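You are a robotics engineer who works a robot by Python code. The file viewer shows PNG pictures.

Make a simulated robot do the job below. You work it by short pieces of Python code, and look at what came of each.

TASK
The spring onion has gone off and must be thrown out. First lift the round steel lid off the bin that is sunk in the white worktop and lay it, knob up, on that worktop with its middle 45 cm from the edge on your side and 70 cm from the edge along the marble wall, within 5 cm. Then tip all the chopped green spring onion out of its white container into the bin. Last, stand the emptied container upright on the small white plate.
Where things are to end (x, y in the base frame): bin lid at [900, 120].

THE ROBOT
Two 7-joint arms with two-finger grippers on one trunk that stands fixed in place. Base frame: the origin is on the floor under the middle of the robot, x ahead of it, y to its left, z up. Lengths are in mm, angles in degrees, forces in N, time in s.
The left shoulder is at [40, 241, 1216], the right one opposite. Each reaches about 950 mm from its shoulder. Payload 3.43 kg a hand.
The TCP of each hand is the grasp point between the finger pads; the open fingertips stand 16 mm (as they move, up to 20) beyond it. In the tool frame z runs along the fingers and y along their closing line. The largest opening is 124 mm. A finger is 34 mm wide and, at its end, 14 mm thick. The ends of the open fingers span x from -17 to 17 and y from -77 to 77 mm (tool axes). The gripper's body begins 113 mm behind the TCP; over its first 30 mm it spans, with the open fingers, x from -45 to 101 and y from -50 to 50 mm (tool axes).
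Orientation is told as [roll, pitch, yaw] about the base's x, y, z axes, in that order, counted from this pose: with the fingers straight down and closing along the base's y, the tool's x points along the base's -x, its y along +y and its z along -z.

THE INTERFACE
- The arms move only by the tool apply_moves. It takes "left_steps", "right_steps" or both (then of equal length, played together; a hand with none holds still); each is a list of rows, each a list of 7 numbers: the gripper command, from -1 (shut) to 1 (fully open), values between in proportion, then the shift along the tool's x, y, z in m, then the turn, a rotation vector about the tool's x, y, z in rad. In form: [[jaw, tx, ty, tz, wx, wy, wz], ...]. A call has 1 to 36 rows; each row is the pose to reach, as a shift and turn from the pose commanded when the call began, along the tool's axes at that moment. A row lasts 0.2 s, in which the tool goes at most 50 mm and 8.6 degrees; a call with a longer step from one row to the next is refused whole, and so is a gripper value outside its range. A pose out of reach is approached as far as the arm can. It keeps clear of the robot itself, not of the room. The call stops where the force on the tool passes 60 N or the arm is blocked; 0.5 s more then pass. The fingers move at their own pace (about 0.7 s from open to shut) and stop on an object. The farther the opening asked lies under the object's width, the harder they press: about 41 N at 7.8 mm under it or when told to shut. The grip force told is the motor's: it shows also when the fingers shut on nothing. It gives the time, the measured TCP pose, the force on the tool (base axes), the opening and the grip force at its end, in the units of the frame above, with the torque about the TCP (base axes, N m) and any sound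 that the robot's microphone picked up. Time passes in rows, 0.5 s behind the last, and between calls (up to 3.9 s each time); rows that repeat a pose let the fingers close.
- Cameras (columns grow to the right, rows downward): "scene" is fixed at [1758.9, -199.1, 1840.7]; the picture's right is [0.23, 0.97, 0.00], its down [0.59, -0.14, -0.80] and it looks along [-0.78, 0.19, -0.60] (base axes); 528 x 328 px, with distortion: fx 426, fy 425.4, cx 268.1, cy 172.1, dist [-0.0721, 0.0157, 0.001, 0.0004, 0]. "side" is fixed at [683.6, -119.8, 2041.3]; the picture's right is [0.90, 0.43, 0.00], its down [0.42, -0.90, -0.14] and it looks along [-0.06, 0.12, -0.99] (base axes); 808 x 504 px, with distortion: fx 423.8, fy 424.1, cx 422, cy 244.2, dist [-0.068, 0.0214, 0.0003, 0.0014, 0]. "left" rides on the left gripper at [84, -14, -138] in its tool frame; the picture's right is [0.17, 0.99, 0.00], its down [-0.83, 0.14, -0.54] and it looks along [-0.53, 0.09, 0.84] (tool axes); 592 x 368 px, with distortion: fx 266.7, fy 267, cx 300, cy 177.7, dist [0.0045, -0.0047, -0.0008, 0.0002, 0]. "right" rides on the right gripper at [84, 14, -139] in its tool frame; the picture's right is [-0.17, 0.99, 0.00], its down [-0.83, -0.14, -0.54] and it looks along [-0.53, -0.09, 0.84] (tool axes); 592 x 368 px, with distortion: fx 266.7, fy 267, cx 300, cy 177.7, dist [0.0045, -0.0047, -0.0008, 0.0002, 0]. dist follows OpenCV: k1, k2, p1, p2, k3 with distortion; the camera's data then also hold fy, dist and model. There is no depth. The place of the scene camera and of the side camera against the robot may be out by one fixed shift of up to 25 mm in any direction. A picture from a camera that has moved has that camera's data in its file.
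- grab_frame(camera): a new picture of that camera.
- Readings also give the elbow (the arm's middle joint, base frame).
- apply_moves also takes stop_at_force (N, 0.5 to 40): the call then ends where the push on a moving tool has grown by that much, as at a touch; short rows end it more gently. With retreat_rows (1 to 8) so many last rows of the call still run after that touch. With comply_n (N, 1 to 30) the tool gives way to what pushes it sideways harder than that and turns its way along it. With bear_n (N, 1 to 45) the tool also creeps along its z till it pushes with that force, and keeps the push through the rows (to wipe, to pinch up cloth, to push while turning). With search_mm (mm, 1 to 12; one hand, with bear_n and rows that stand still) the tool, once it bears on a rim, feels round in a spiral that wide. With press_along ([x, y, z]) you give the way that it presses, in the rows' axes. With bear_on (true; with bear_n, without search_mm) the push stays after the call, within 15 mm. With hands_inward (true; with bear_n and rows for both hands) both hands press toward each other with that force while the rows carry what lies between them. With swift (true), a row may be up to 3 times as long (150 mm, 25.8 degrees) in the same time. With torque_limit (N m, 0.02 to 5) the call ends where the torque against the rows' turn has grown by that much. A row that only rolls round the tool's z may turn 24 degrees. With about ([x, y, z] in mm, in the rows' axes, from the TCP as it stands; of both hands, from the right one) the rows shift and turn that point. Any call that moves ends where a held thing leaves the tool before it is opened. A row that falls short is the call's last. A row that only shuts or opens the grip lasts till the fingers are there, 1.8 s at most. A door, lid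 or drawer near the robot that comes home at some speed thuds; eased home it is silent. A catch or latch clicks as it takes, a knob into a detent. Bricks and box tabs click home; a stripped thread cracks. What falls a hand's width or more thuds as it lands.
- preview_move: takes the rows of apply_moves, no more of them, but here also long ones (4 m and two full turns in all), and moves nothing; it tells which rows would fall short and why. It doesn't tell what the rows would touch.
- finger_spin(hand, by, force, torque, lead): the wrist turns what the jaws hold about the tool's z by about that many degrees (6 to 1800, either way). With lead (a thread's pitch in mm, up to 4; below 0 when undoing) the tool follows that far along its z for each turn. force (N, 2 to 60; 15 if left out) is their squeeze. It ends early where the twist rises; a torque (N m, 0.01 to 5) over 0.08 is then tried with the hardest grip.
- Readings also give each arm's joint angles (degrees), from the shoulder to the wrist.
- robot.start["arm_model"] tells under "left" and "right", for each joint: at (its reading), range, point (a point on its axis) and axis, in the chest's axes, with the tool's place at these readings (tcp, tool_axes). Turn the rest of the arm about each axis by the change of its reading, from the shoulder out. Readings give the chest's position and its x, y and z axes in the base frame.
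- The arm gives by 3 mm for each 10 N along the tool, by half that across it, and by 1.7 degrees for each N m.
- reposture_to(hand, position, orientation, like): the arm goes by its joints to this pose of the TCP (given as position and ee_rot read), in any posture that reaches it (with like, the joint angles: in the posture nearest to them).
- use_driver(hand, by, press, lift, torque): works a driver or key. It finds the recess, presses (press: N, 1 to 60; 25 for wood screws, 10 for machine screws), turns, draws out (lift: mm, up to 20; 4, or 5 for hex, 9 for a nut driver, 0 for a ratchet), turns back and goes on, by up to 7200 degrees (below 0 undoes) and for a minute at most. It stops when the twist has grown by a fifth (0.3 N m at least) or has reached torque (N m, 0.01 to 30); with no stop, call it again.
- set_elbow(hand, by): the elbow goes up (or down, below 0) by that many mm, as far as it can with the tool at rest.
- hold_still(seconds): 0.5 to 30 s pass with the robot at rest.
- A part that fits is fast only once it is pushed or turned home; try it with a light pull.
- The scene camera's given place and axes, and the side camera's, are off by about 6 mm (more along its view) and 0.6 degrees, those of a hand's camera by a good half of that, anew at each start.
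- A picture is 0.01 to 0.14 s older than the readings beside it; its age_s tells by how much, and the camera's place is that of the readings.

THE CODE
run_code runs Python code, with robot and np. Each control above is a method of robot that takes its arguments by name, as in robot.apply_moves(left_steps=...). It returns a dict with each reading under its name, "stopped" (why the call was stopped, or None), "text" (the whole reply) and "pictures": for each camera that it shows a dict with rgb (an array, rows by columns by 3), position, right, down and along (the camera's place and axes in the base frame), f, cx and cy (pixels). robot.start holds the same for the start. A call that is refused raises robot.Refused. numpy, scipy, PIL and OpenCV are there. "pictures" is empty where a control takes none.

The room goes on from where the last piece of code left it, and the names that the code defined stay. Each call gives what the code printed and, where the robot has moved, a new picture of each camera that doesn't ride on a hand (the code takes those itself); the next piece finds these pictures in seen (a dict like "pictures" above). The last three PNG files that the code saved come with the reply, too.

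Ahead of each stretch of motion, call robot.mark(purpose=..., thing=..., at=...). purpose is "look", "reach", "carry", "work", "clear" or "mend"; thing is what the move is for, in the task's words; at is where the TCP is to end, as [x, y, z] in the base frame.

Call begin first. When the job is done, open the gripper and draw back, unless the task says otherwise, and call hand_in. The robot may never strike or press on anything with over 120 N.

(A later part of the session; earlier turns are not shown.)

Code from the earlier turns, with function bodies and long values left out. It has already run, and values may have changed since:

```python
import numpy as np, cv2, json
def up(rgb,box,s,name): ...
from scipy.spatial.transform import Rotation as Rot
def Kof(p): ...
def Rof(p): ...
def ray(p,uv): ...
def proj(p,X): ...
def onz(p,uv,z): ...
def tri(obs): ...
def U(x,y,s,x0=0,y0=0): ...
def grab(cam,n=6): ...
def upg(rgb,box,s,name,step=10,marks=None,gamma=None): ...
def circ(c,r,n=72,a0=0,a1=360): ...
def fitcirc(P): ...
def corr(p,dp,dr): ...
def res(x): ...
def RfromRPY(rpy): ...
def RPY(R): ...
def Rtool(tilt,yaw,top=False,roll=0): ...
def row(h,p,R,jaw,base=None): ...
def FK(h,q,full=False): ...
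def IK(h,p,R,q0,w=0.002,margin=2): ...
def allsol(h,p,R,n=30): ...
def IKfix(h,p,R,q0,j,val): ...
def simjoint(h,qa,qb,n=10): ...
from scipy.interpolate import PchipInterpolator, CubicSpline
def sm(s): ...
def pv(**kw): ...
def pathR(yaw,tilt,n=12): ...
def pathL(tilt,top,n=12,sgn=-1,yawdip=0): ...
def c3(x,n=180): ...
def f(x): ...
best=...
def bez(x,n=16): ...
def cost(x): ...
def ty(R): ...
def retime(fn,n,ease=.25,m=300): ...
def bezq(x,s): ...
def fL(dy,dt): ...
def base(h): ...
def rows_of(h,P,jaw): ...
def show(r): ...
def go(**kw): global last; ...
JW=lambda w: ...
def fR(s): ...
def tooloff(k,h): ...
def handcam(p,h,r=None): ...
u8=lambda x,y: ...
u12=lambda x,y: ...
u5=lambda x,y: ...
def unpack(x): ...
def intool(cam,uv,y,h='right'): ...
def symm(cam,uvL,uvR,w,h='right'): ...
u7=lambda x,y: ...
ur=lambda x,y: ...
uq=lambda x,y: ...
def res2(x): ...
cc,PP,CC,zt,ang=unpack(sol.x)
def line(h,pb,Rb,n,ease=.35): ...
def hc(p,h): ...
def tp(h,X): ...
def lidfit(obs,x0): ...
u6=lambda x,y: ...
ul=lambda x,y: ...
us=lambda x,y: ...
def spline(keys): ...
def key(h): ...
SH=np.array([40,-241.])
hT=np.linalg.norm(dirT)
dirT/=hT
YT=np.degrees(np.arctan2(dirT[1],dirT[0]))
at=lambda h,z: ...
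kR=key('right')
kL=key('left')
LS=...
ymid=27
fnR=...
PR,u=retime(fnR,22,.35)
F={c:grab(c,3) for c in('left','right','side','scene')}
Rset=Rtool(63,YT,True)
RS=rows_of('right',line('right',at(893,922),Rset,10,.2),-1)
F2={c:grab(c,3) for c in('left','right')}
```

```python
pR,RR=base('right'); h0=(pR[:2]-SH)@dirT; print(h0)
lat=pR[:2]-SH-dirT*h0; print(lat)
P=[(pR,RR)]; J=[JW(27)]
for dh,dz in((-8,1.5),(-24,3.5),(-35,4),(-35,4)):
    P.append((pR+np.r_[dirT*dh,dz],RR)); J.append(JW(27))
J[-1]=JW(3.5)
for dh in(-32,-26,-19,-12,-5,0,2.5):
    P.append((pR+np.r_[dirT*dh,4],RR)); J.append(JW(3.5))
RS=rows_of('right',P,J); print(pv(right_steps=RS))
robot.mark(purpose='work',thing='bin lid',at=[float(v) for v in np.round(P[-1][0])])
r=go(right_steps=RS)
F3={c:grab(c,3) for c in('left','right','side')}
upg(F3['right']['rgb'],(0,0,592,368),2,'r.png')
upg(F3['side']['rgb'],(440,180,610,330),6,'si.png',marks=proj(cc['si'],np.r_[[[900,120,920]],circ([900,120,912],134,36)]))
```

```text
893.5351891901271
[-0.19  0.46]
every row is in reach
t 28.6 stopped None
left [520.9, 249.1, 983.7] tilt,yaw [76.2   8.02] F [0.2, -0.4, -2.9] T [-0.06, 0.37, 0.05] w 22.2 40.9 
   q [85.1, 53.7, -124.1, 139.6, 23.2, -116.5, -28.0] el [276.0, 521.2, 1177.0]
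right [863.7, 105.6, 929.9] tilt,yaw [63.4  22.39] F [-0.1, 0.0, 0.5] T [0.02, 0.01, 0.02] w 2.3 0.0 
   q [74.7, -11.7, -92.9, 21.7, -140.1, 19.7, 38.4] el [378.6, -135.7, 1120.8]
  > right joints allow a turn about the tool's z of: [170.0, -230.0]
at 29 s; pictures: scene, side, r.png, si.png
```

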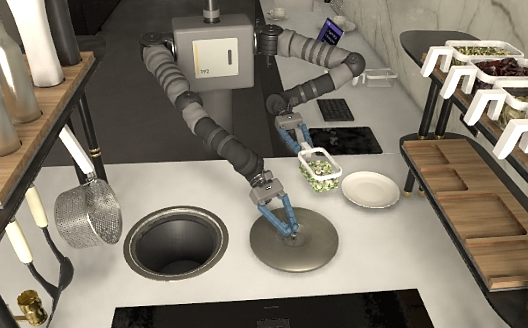

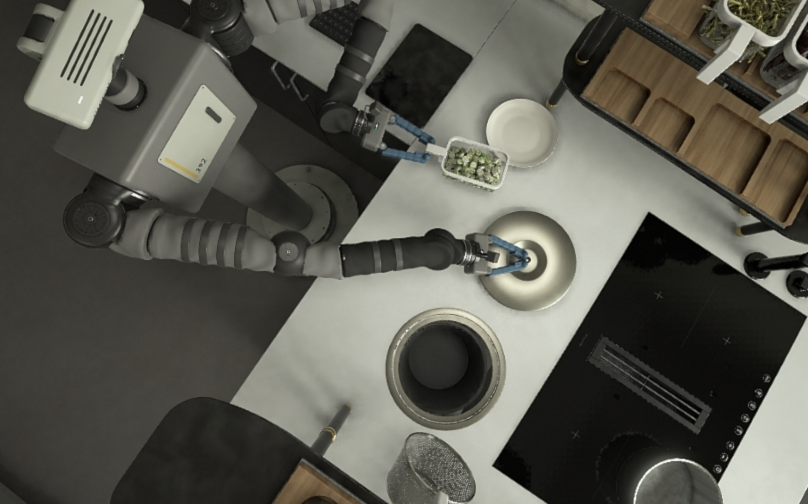

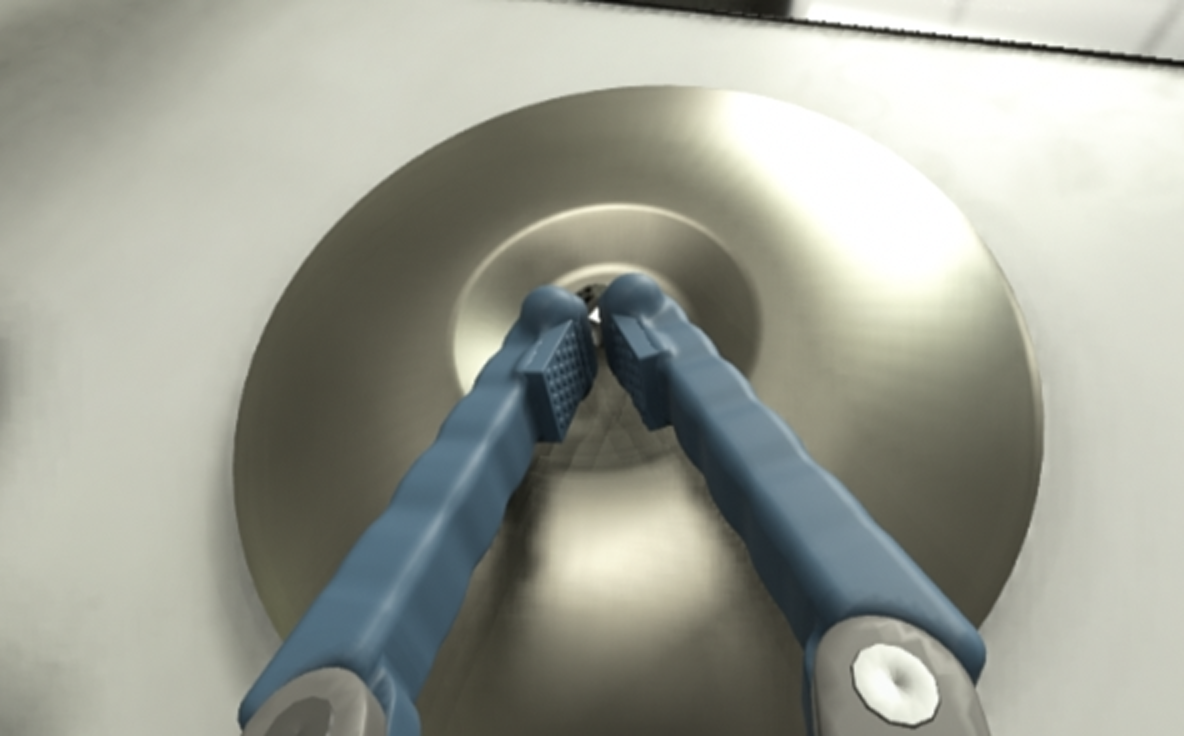

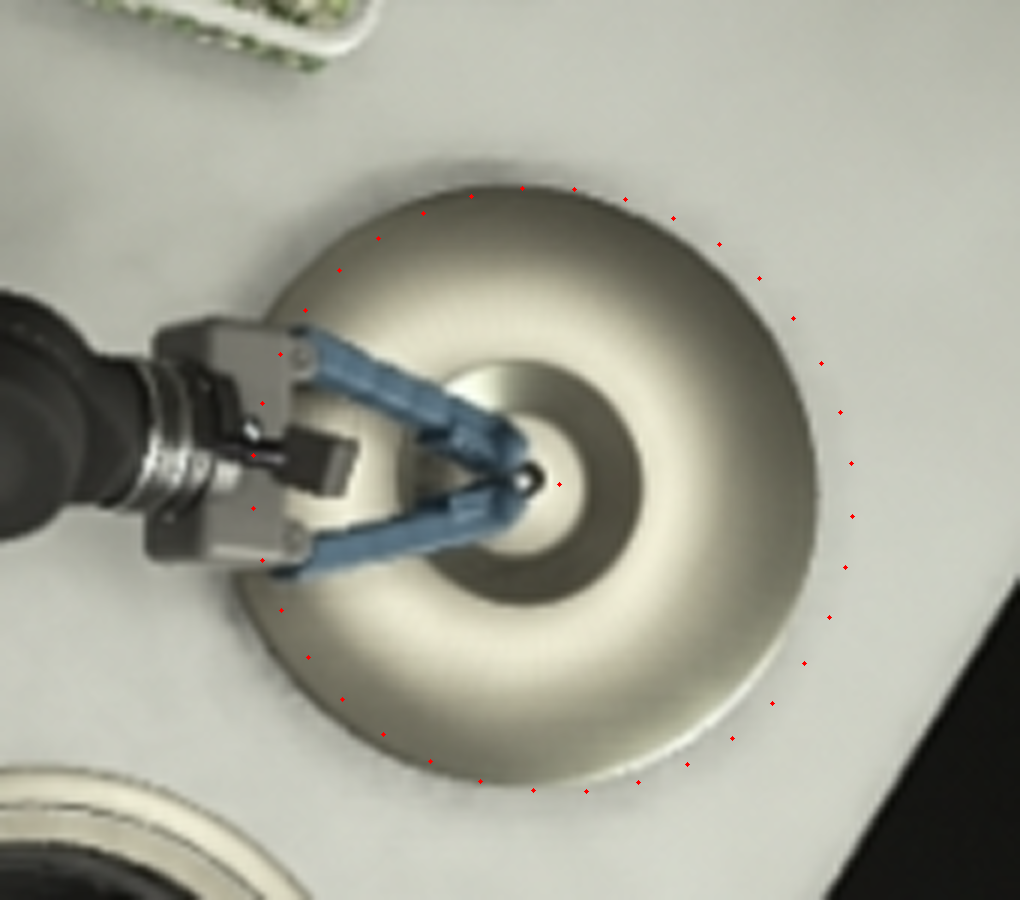

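```python
print('lid centre',onz(cc['si'],U(526,480,6,440,180),920.5),onz(hc(F3['right'],'right'),U(598,303,2),920.5))
BIN=np.array([814.8,-231.5])
print('hole radii',[round(np.linalg.norm(onz(cc['sc'],U(*q,5,110,150),893)[:2]-BIN)) for q in[(128,490),(537,440),(370,320),(310,625)]])
Rz=lambda a:Rot.from_euler('z',a,degrees=True).as_matrix(); Ry=lambda a:Rot.from_euler('y',a,degrees=True).as_matrix(); Rx=lambda a:Rot.from_euler('x',a,degrees=True).as_matrix()
Rrel=Rtool(76,0,True)   # tool in container frame (origin TCP)
box=np.array([[u,v,w] for u in np.linspace(53,214,9) for v,w in[(48,21.6),(-48,21.6),(42,-51),(-42,-51),(-45,-15),(45,-15)]]+[[-5,11,-46],[-5,-11,-46]])
hand=np.array([[x,y,z] for x in(-45,35) for y in(-52,52) for z in(-110,-165)]+[[101,y,z] for y in(-35,10) for z in(-120,-160)]+[[50*np.cos(a),50*np.sin(a),-245] for a in np.linspace(0,6.28,9)])
sv=c3(best.x,100)+[-2,4,0]
PSI=-10
LIP=np.array([133,44,21.6])
def pour(phi):
    dl=np.interp(phi,[0,60,90,120,160,180],[0,2,5,11,20,23]); Rc=Rz(PSI)@Ry(dl)@Rx(-phi)
    off=np.interp(phi,[0,35,70,100,130,160,180],[45,22,-6,-14,-18,-26,-32]); back=np.interp(phi,[0,90,160],[-3,-5,-10])
    lip=BIN+(Rz(PSI)@[back,off,0])[:2]
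    z=np.interp(phi,[0,45,90,120,160,180],[996,992,993,1000,1010,1014])
    return np.r_[lip-(Rc@LIP)[:2],z],Rc@Rrel
np.set_printoptions(precision=0,suppress=True)
for phi in range(0,181,15):
    p,R=pour(phi); Rc=R@Rrel.T; Bx=p+box@Rc.T; Hd=p+hand@R.T
    out=np.linalg.norm(Bx[:,:2]-BIN,axis=1)>105
    print(phi,p,ty(R),'lip',p+Rc@LIP,'box min',round(Bx[:,2].min()),'outside hole',round(Bx[out,2].min()),'hand min',round(Hd[:,2].min()),'sieve',round(np.linalg.norm(Bx[:,None]-sv[None],axis=2).min()),'lip ends r',[round(np.linalg.norm((p+Rc@[u,44,21.6])[:2]-BIN)) for u in(60,206)])
np.set_printoptions(precision=1,suppress=True)
kR=key('right');kL=key('left')
pRrest=np.array([490,-365,1030.])
fnR=spline([kR,(at(862,948),62,23,0),([735,10,1010],56,25,0),([590,-200,1035],48,24,0),(pRrest,42,18,0)])
p0=pour(0)[0]
fnL=spline([kL,([590,60,1003],76,-2,0),(p0,76,PSI,0)])
PR,u=retime(fnR,22,.25); PL,u2=retime(fnL,21,.4)
N=31; PR=PR+[PR[-1]]*(N-22); PL=[fnL(0)]*(N-21)+PL
jr=np.interp(np.arange(N),[5,18],[JW(3.5),.3])
RS=rows_of('right',PR,jr); LS=rows_of('left',PL,-1); print(u,u2,pv(left_steps=LS,right_steps=RS))
def armpts(p,R,sh): w=p-245*R[:,2]; return np.r_[np.linspace(p+20*R[:,2],w,12),np.linspace(w,sh,12)[:6]]
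for i in range(0,N,2):
    a=armpts(*PR[i],[40,-241,1216]); p,R=PL[i]; b=np.r_[p+box@(R@Rrel.T).T,np.linspace(p,p-245*R[:,2],8)]
    print(i,round(np.linalg.norm(a[:,None]-b[None],axis=2).min()),end='; ')
tail=[pour(a) for a in(30,60,90,120,155,180,120,60)]+[(np.array([620,200,1000.]),Rtool(76,0,True)),(np.array([600,405,990.]),Rtool(76,10,True)),(np.array([600,405,955.]),Rtool(76,10,True))]
print(pv(left_steps=rows_of('left',PL[10::2]+tail,-1),right_steps=rows_of('right',PR[10::2]+[PR[-1]]*len(tail),0)))
```

```text
lid centre [886.2  115.03 920.5 ] [888.79 114.57 920.5 ]
hole radii [122, 122, 124, 128]
0 [ 681. -207.  996.] [ 76. -10.] lip [ 820. -187. 1018.] box min 945 outside hole 950 hand min 979 sieve 81 lip ends r [88, 83]
15 [ 678. -221.  995.] [ 76. -14.] lip [ 818. -196. 1003.] box min 933 outside hole 947 hand min 966 sieve 72 lip ends r [84, 78]
30 [ 676. -231.  993.] [ 77. -17.] lip [ 816. -206.  988.] box min 924 outside hole 948 hand min 955 sieve 60 lip ends r [81, 74]
45 [ 675. -240.  992.] [ 79. -20.] lip [ 813. -217.  973.] box min 921 outside hole 952 hand min 946 sieve 45 lip ends r [78, 70]
60 [ 674. -246.  992.] [ 81. -22.] lip [ 811. -229.  960.] box min 923 outside hole 929 hand min 943 sieve 30 lip ends r [77, 69]
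75 [ 675. -247.  993.] [ 83. -24.] lip [ 809. -238.  948.] box min 926 outside hole 926 hand min 945 sieve 29 lip ends r [78, 69]
90 [ 677. -241.  993.] [ 85. -24.] lip [ 808. -242.  938.] box min 927 outside hole 933 hand min 950 sieve 44 lip ends r [79, 69]
105 [ 682. -233.  996.] [ 86. -24.] lip [ 806. -245.  930.] box min 915 outside hole 940 hand min 943 sieve 65 lip ends r [80, 68]
120 [ 686. -222. 1000.] [ 86. -22.] lip [ 805. -247.  927.] box min 908 outside hole 948 hand min 925 sieve 80 lip ends r [81, 67]
135 [ 691. -213. 1004.] [ 86. -20.] lip [ 803. -249.  926.] box min 903 outside hole 957 hand min 916 sieve 79 lip ends r [81, 65]
150 [ 694. -206. 1008.] [ 84. -17.] lip [ 802. -253.  928.] box min 902 outside hole 1042 hand min 914 sieve 82 lip ends r [82, 65]
165 [ 695. -201. 1011.] [ 83. -14.] lip [ 800. -257.  934.] box min 904 outside hole 991 hand min 920 sieve 90 lip ends r [83, 64]
180 [ 695. -198. 1014.] [ 81. -10.] lip [ 799. -261.  942.] box min 911 outside hole 977 hand min 933 sieve 101 lip ends r [84, 66]
0.7389548106525108 0.7348654633492664 every row is in reach
0 166; 2 168; 4 178; 6 206; 8 254; 10 305; 12 341; 14 364; 16 379; 18 373; 20 346; 22 301; 24 255; 26 217; 28 193; 30 184; every row is in reach
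at 29 s; pictures: scene, side
```

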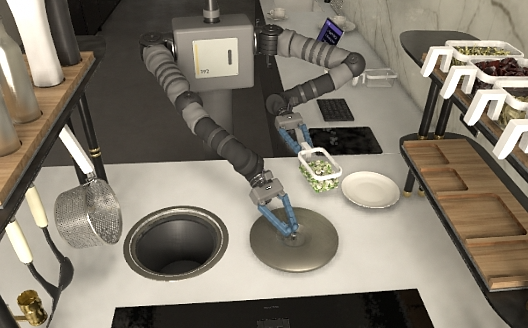

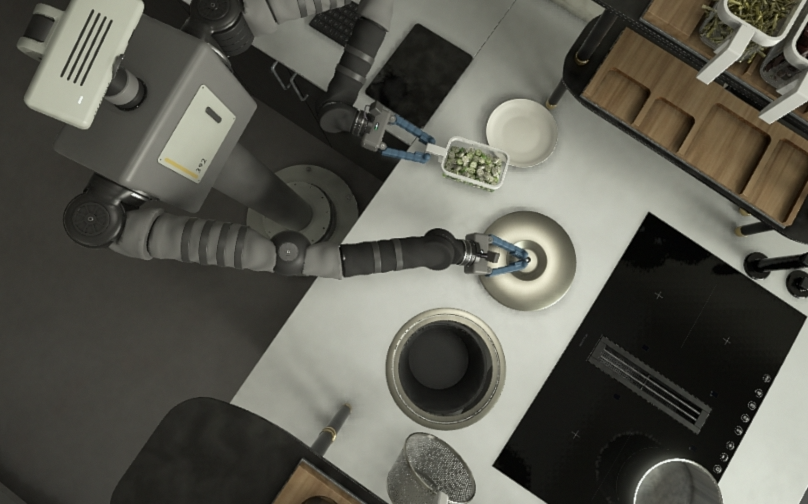

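```python
def pour(phi):
    f=lambda xs,ys:float(PchipInterpolator(xs,ys)(phi))
    dl=f([0,60,90,120,160,180],[0,2,5,12,21,23]); Rc=Rz(PSI)@Ry(dl)@Rx(-phi)
    off=f([0,35,70,100,130,160,180],[45,26,3,-10,-16,-24,-30]); back=f([0,90,160,180],[-1,-3,-7,-7])
    lip=BIN+(Rz(PSI)@[back,off,0])[:2]
    z=f([0,45,90,120,150,180],[996,994,996,1005,1014,1018])
    return np.r_[lip-(Rc@LIP)[:2],z],Rc@Rrel
pRrest=np.array([465,-380,1040.])
fnR=spline([kR,(at(862,948),62,23,0),([735,10,1010],56,25,0),([580,-205,1040],48,24,0),(pRrest,42,18,0)])
PR,u=retime(fnR,21,.25)
RS=rows_of('right',PR,np.interp(np.arange(21),[5,18],[JW(3.5),.3])); t=pv(right_steps=RS); print(u,t)
assert t.startswith('every')
robot.mark(purpose='clear',thing='bin lid',at=[float(v) for v in pRrest])
r=go(right_steps=RS)
assert r['stopped'] is None
p0=pour(0)[0]
fnL=spline([key('left'),([590,60,1003],76,-2,0),(p0,76,PSI,0)])
PL,u2=retime(fnL,22,.42); LS=rows_of('left',PL,-1); t=pv(left_steps=LS); print(u2,t)
assert t.startswith('every')
robot.mark(purpose='carry',thing='white container of spring onion',at=[float(v) for v in np.round(p0)])
r=go(left_steps=LS)
H={c:grab(c,3) for c in('left','side')}
def cbox(): 
    p,R=base('left'); return p+box@(R@Rrel.T).T
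upg(H['left']['rgb'],(0,0,592,368),2.5,'l.png',marks=proj(hc(H['left'],'left'),cbox()))
upg(H['side']['rgb'],(330,270,530,470),5,'si.png',marks=proj(cc['si'],cbox()))
```

```text
0.8057814875125123 every row is in reach
t 33.1 stopped None
left [521.0, 249.2, 983.8] tilt,yaw [76.2  7.9] F [1.0, 0.2, -3.1] T [-0.06, 0.38, 0.01] w 22.2 40.7 
   q [85.1, 53.8, -124.1, 139.6, 23.2, -116.5, -28.0] el [276.0, 521.2, 1177.0]
right [470.4, -382.5, 1042.2] tilt,yaw [41.9 18.5] F [-0.3, -0.1, 0.1] T [-0.01, 0.03, -0.02] w 80.7 0.1 
   q [104.8, 96.5, -102.1, 133.2, -121.5, 62.9, 5.9] el [31.3, -608.4, 1205.7]
  > right joints allow a turn about the tool's z of: [170.0, -180.0]
0.7275649400820233 every row is in reach
t 37.9 stopped None
left [682.7, -207.7, 994.4] tilt,yaw [ 75.9 -10.1] F [0.2, 0.0, -2.7] T [0.07, 0.39, 0.03] w 22.2 41.3 
   q [84.9, -11.2, -111.2, 73.3, 33.9, -84.8, -48.0] el [389.8, 141.6, 1173.5]
right [470.6, -382.6, 1042.2] tilt,yaw [41.8 18.4] F [-1.0, -0.3, 0.1] T [0.0, 0.01, 0.02] w 80.7 0.1 
   q [104.8, 96.5, -102.0, 133.2, -121.6, 63.0, 6.0] el [29.4, -610.2, 1206.6]
  > left joints allow a turn about the tool's z of: [140.0, -190.0]
at 38 s; pictures: scene, side, l.png, si.png
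```

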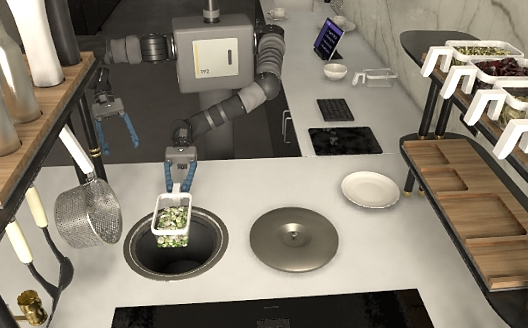

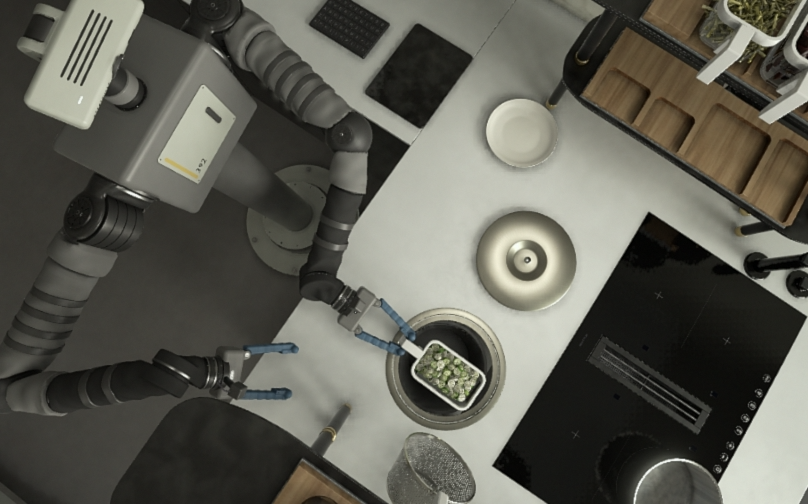

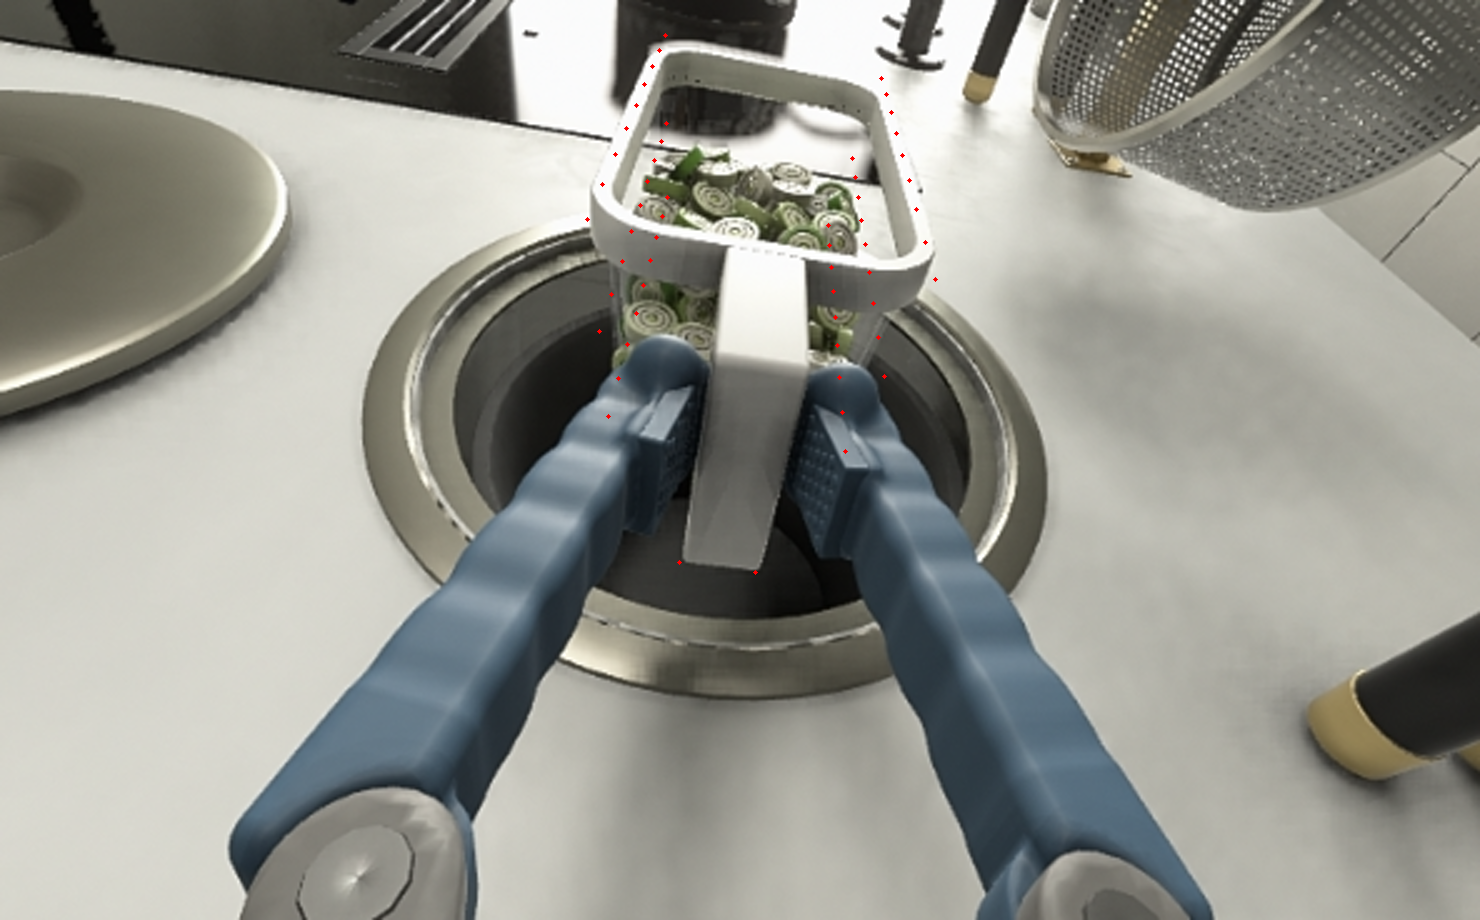

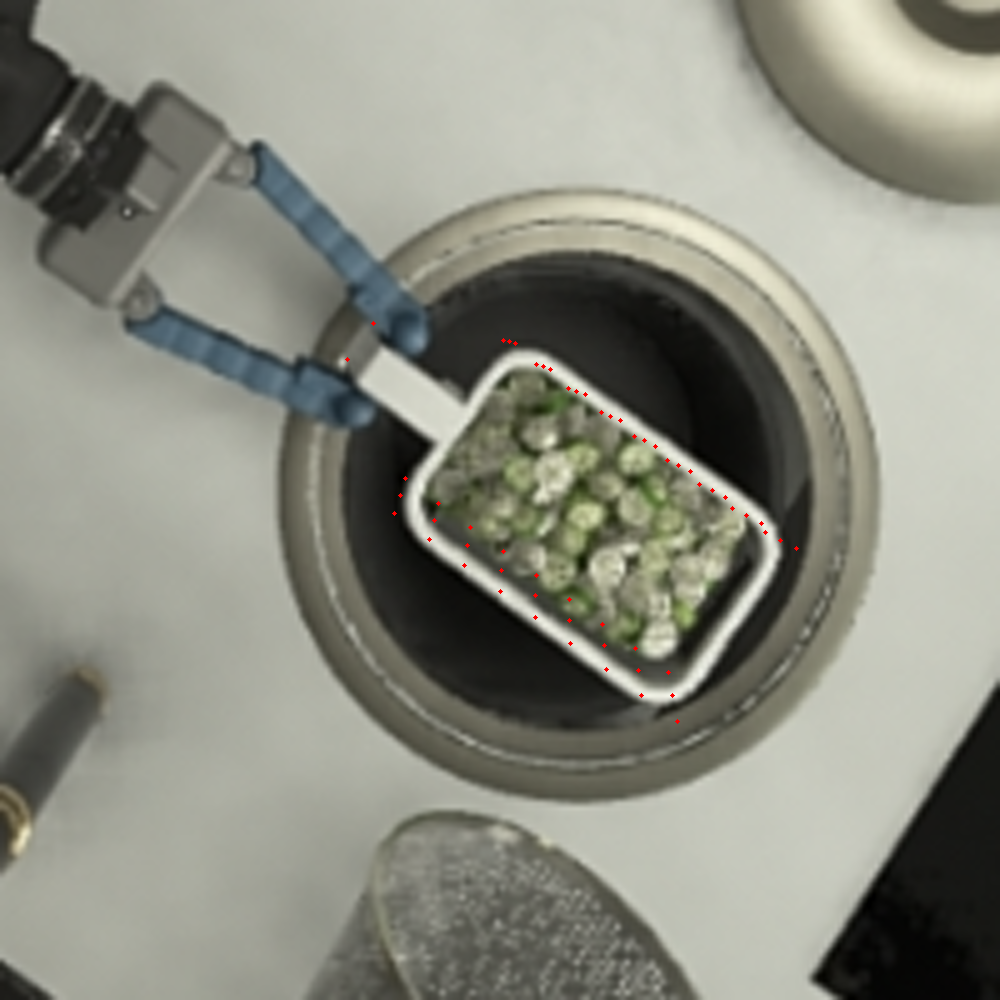

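```python
ph=np.cumsum([2,4.5,6.5,7.5,7.5,7.5,7.5,7,6.5,5.5,4,2]); print(ph)
P=[pour(a) for a in ph]; LS=rows_of('left',P,-1)
t=pv(left_steps=LS+rows_of('left',[pour(a) for a in(90,110,130,150,165,175)],-1)); print(t); assert t.startswith('every')
robot.mark(purpose='work',thing='spring onion into the bin',at=[float(v) for v in np.round(pour(160)[0])])
r=go(left_steps=LS)
H={c:grab(c,2) for c in('left','side')}
upg(H['left']['rgb'],(0,0,592,368),2.5,'l.png',marks=proj(hc(H['left'],'left'),cbox()))
upg(H['side']['rgb'],(330,270,530,470),5,'si.png',marks=proj(cc['si'],cbox()))
```

```text
[ 2.   6.5 13.  20.5 28.  35.5 43.  50.  56.5 62.  66.  68. ]
every row is in reach
t 40.6 stopped None
left [677.8, -238.9, 996.6] tilt,yaw [ 82.2 -23. ] F [-1.0, 0.1, -3.2] T [0.13, 0.34, 0.0] w 22.2 41.1 
   q [69.9, -5.7, -95.7, 73.7, 4.2, -68.4, 3.5] el [378.2, 175.0, 1090.7]
right [470.6, -382.7, 1042.1] tilt,yaw [41.8 18.5] F [0.0, -0.1, -0.3] T [-0.02, 0.02, -0.01] w 80.7 0.1 
   q [104.8, 96.5, -102.0, 133.2, -121.6, 63.0, 6.0] el [32.7, -609.1, 1207.6]
  > left joints allow a turn about the tool's z of: [220.0, -130.0]
at 41 s; pictures: scene, side, l.png, si.png
```

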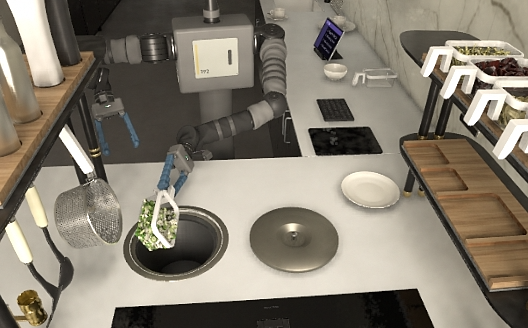

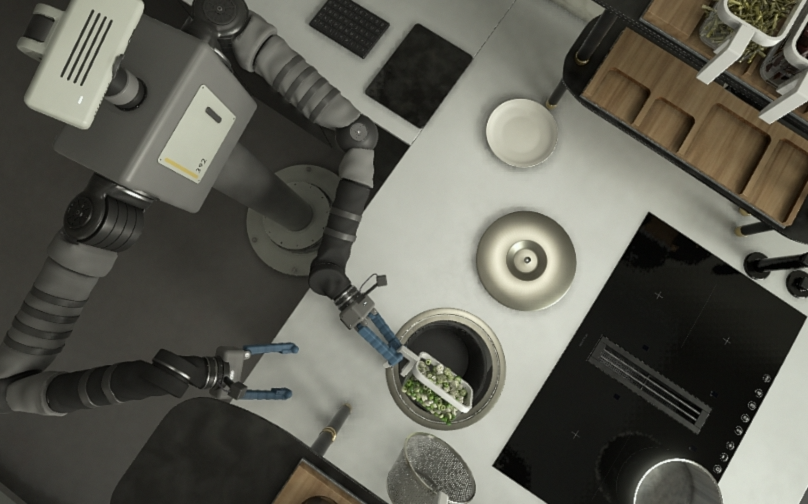

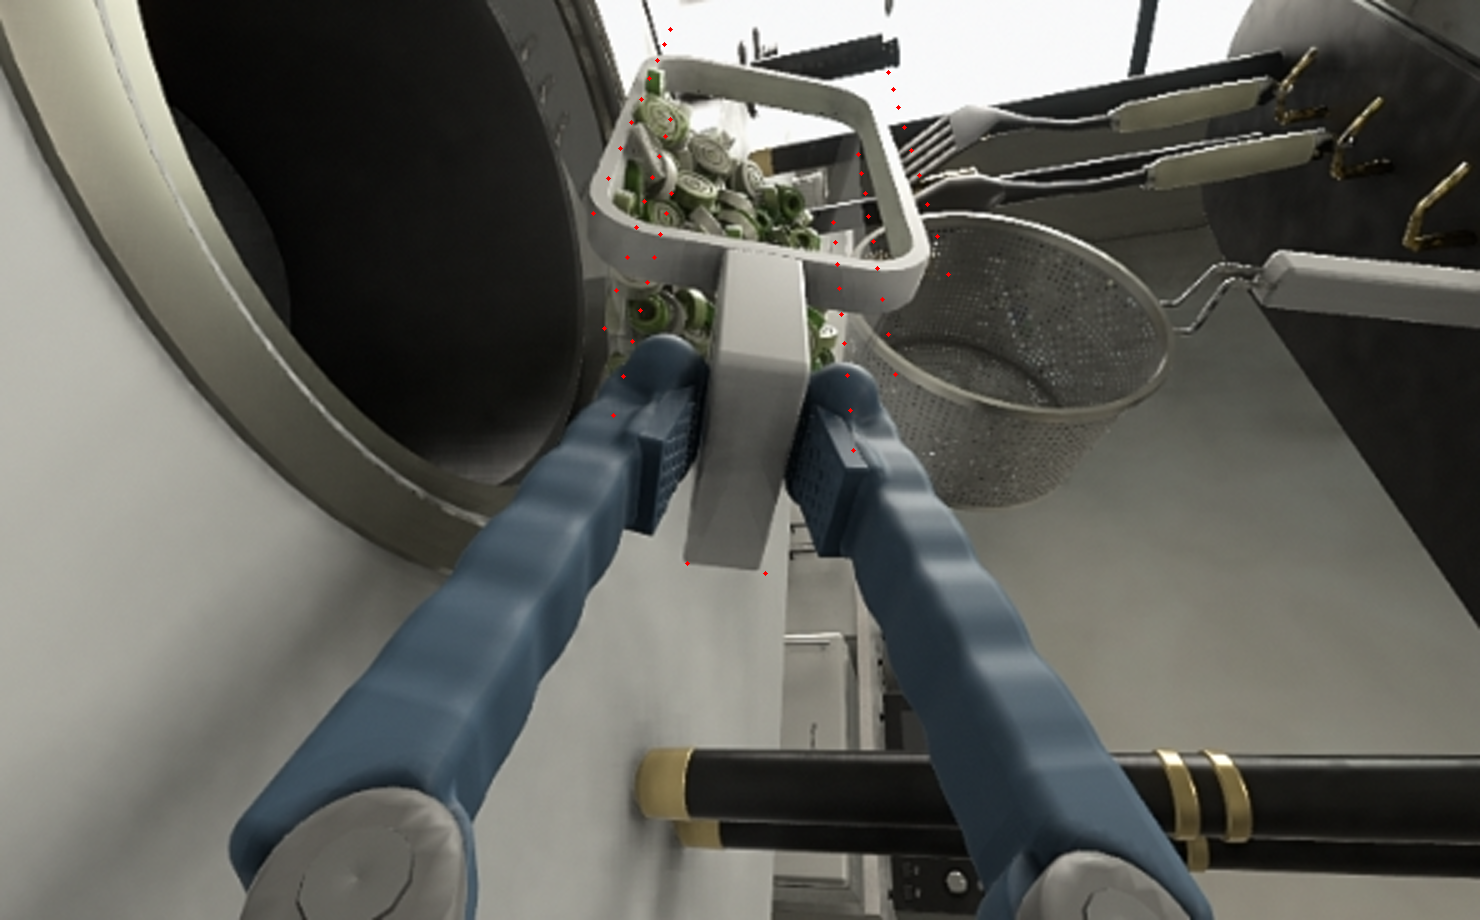

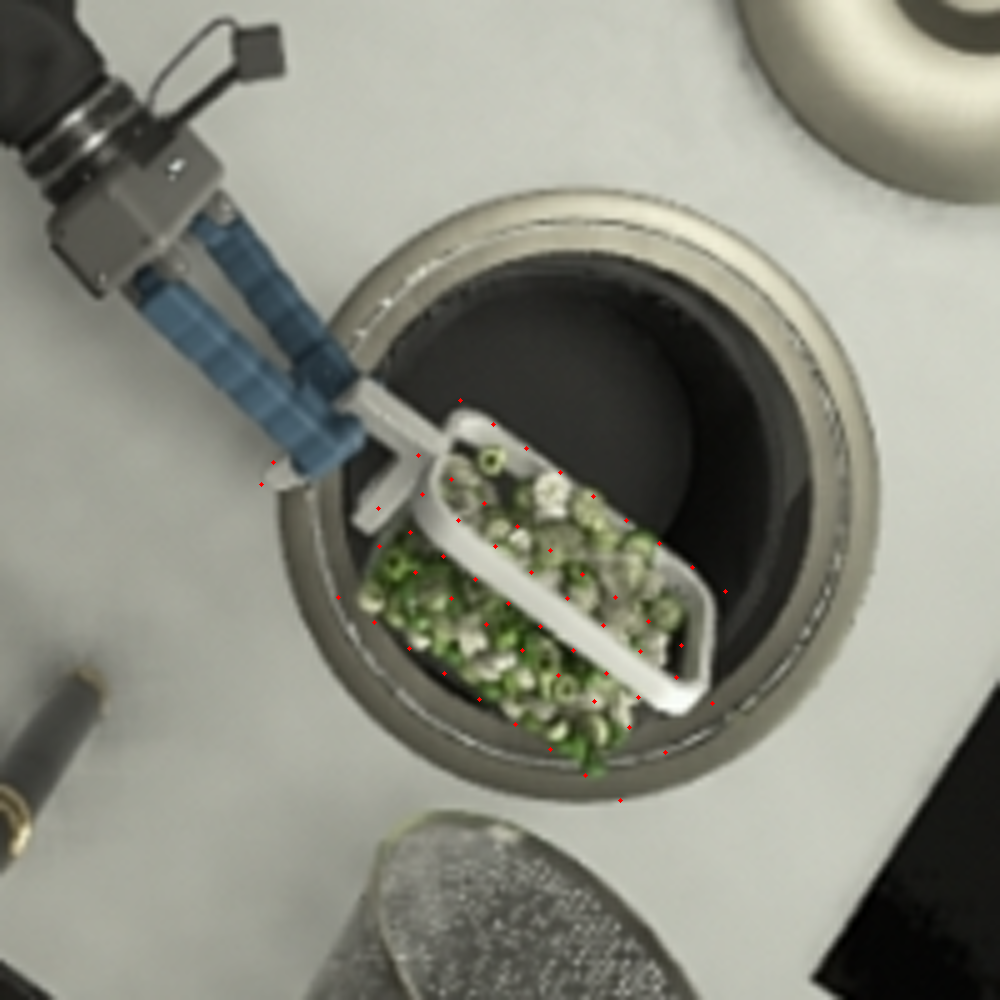

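```python
st=[1.5,3]+[4]*13+[5,6,7,7,6,4,2]; ph=68+np.cumsum(st); print(ph)
P=[pour(a) for a in ph]; LS=rows_of('left',P,-1)
t=pv(left_steps=LS); print(t); assert t.startswith('every')
r=go(left_steps=LS)
H={c:grab(c,2) for c in('left','side','scene')}
upg(H['left']['rgb'],(0,0,592,368),2.5,'l.png',gamma=.7)
upg(H['side']['rgb'],(330,270,530,470),5,'si.png',gamma=.7)
upg(H['scene']['rgb'],(100,140,260,300),6,'sc.png',gamma=.7)
```

```text
[ 69.5  72.5  76.5  80.5  84.5  88.5  92.5  96.5 100.5 104.5 108.5 112.5 116.5 120.5 124.5 129.5 135.5 142.5 149.5 155.5 159.5 161.5]
every row is in reach
t 46.2 stopped None
left [699.9, -201.6, 1015.2] tilt,yaw [ 82.5 -14.3] F [0.9, -0.3, -0.7] T [0.05, 0.11, 0.02] w 22.2 40.9 
   q [47.5, -10.2, -61.5, 74.1, -14.3, -65.2, 66.2] el [312.3, 150.9, 987.2]
right [470.6, -382.7, 1042.2] tilt,yaw [41.8 18.4] F [0.5, 1.1, 0.1] T [0.0, 0.0, 0.0] w 80.7 0.0 
   q [104.8, 96.5, -102.0, 133.2, -121.6, 63.0, 6.0] el [32.7, -608.0, 1204.4]
  > left joints allow a turn about the tool's z of: [310.0, -30.0]
at 46 s; pictures: scene, side, l.png, si.png, sc.png
```

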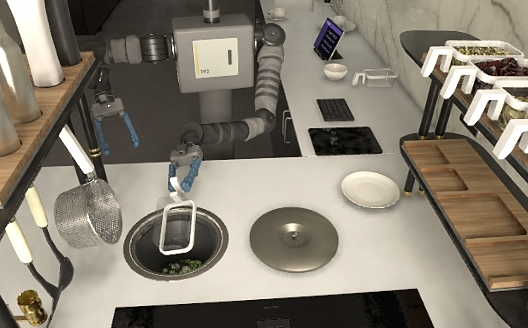

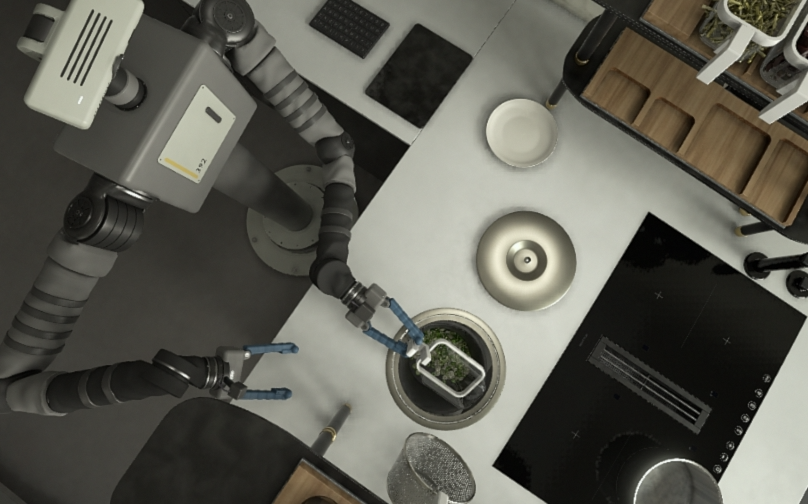

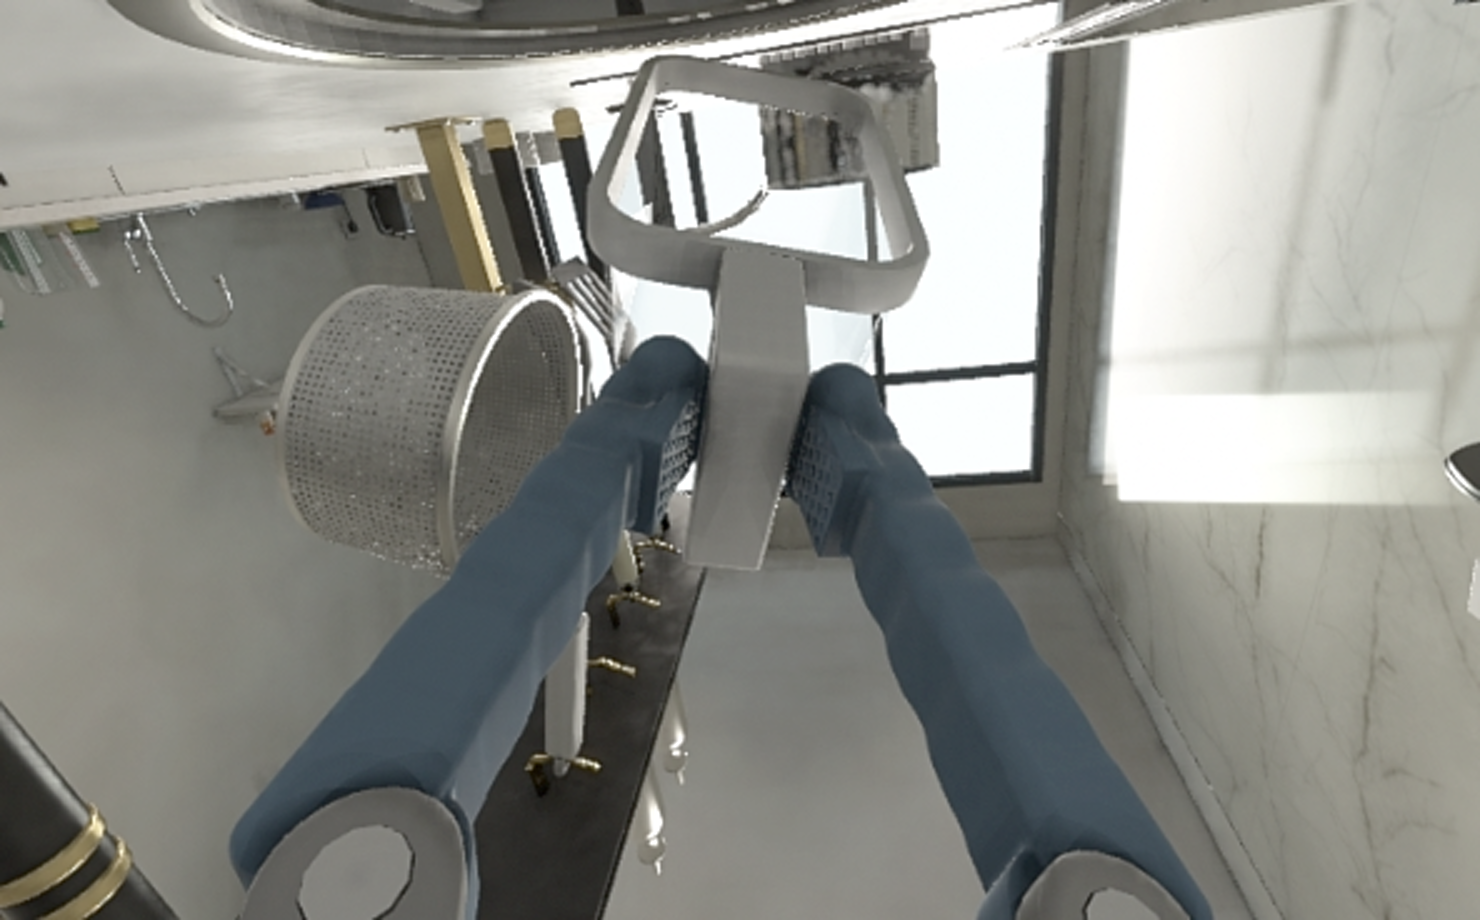

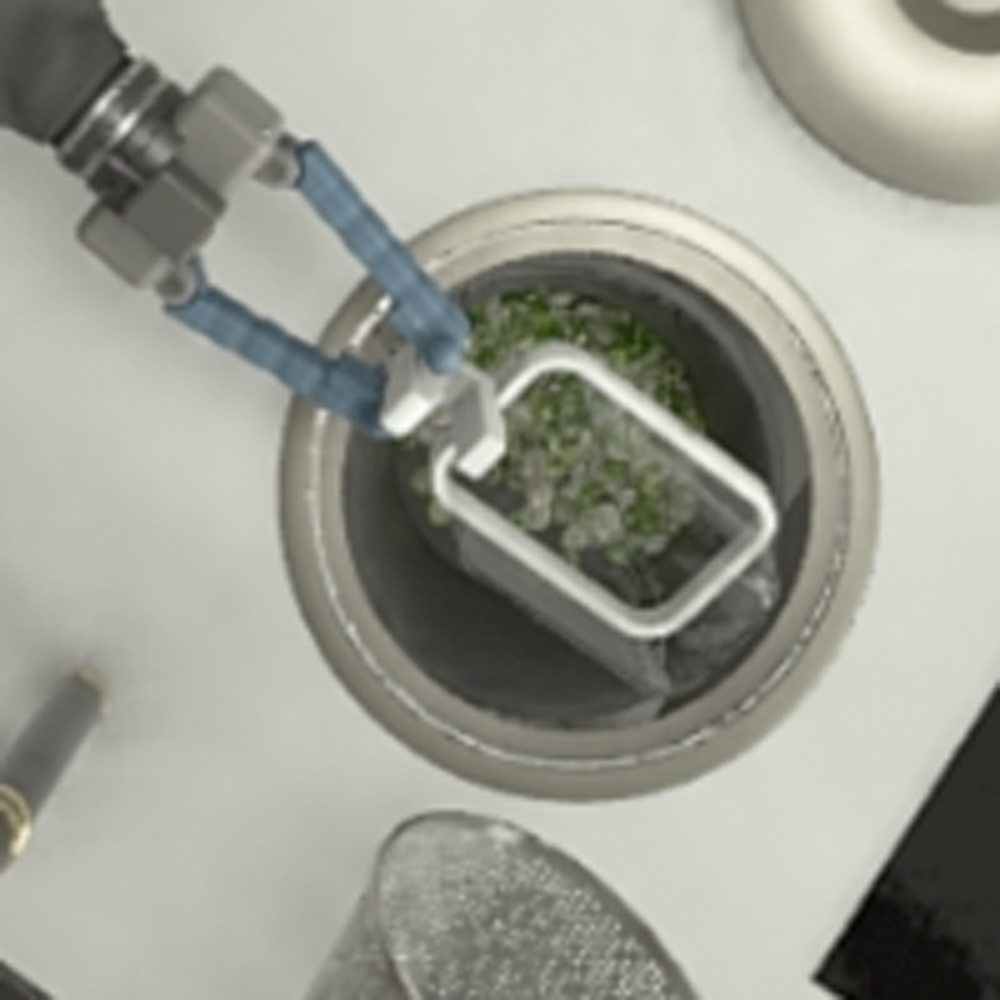

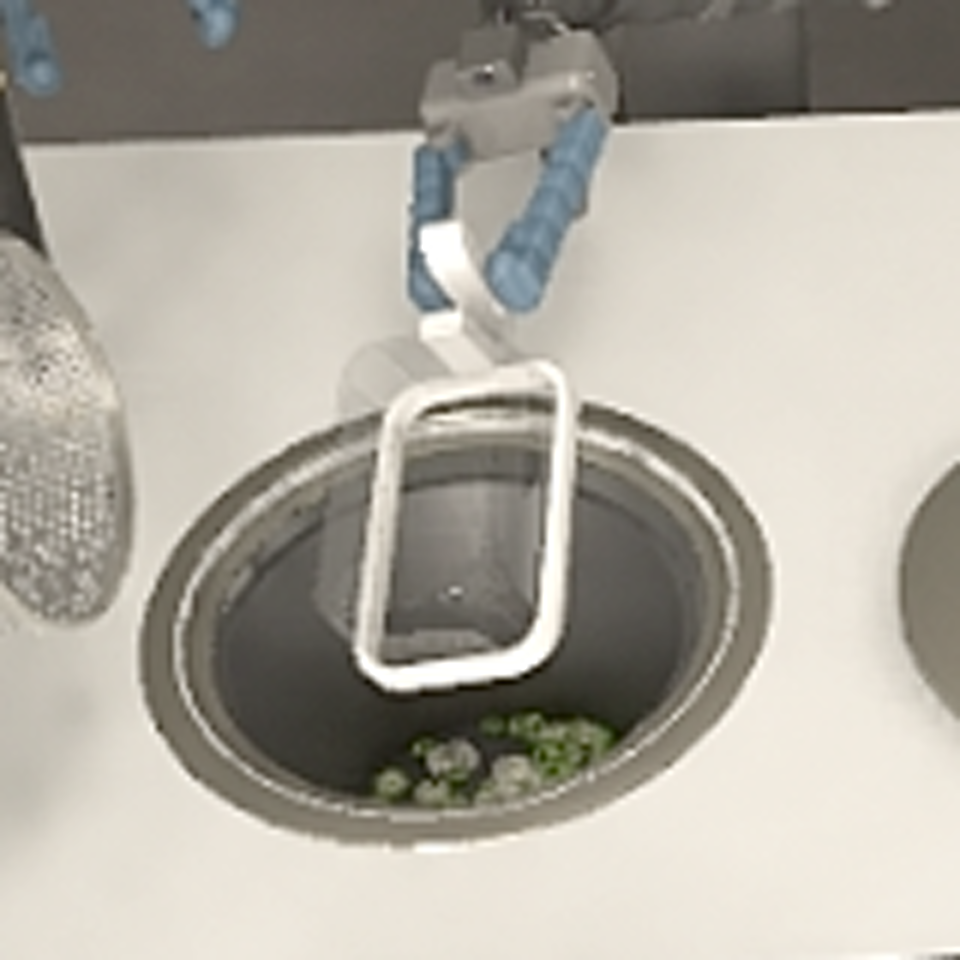

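```python
def cspline(keys):
    X=np.array([np.r_[k[0],k[1:]] for k in keys],float)
    d=np.r_[0,np.cumsum(np.maximum(np.linalg.norm(np.diff(X[:,:3],axis=0),axis=1)/50,np.abs(np.diff(X[:,3:],axis=0)).max(1)/8.6))]; d/=d[-1]
    f=PchipInterpolator(d,X)
    return lambda s:(f(s)[:3],Rz(f(s)[3])@Ry(f(s)[4])@Rx(-f(s)[5])@Rrel)
pL,RL=base('left'); e=Rot.from_matrix(RL@Rrel.T).as_euler('ZYX',degrees=True); print(e)
pmid=np.array([612,200,1012.])
fn=cspline([(pL,e[0],e[1],-e[2]),([694,-190,1036],-10,15,135),([672,-120,1040],-8,7,90),([640,20,1028],-3,1,40),(pmid,3,-2,0)])
P,u=retime(fn,27,.17); print(u)
for p,R in P[::2]:
    Bx=p+box@(R@Rrel.T).T; print(np.round(p),round(Bx[:,2].min()),round((p+hand@R.T)[:,2].min()),round(np.linalg.norm(Bx[:,None]-sv[None],axis=2).min()))
LS=rows_of('left',P,-1); t=pv(left_steps=LS+rows_of('left',[(np.array([600,410,990.]),Rtool(78,10,True)),(np.array([600,410,952.]),Rtool(78,10,True))],-1)); print(t); assert t.startswith('every')
robot.mark(purpose='carry',thing='emptied container',at=[600.,410.,956.])
r=go(left_steps=LS)
H={c:grab(c,3) for c in('left','side','scene')}
upg(H['left']['rgb'],(0,0,592,368),2.5,'l.png',marks=proj(hc(H['left'],'left'),circ(CC['plate'][:3],CC['plate'][3],36)))
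upg(H['side']['rgb'],(370,70,600,450),3,'si.png',gamma=.8)
```

```text
[  -9.9   20.9 -161.4]
0.8261705199029211
[ 700. -202. 1016.] 907 926 87
[ 699. -200. 1024.] 915 931 83
[ 696. -194. 1034.] 929 944 83
[ 691. -183. 1037.] 938 957 93
[ 684. -163. 1039.] 947 976 117
[ 677. -137. 1040.] 959 994 152
[ 669. -108. 1040.] 970 999 183
[ 660.  -74. 1037.] 965 992 211
[ 651.  -33. 1033.] 960 986 252
[ 641.   13. 1029.] 958 984 304
[ 632.   66. 1024.] 959 984 368
[ 622.  129. 1018.] 960 987 448
[ 615.  179. 1014.] 962 990 509
[ 612.  200. 1012.] 963 991 530
every row is in reach
t 52.1 stopped None
left [613.2, 199.7, 1011.3] tilt,yaw [77.7  2.9] F [0.3, -0.4, -1.2] T [0.0, 0.13, 0.04] w 22.2 40.9 
   q [87.6, 47.2, -115.8, 126.7, 21.8, -98.5, -40.1] el [310.0, 491.2, 1192.1]
right [470.6, -382.6, 1042.2] tilt,yaw [41.8 18.4] F [0.7, -0.8, 0.2] T [-0.01, -0.03, 0.04] w 80.7 0.1 
   q [104.8, 96.5, -102.0, 133.2, -121.6, 63.0, 6.0] el [32.7, -608.0, 1204.4]
  > left joints allow a turn about the tool's z of: [160.0, -330.0]
at 52 s; pictures: scene, side, l.png, si.png
```

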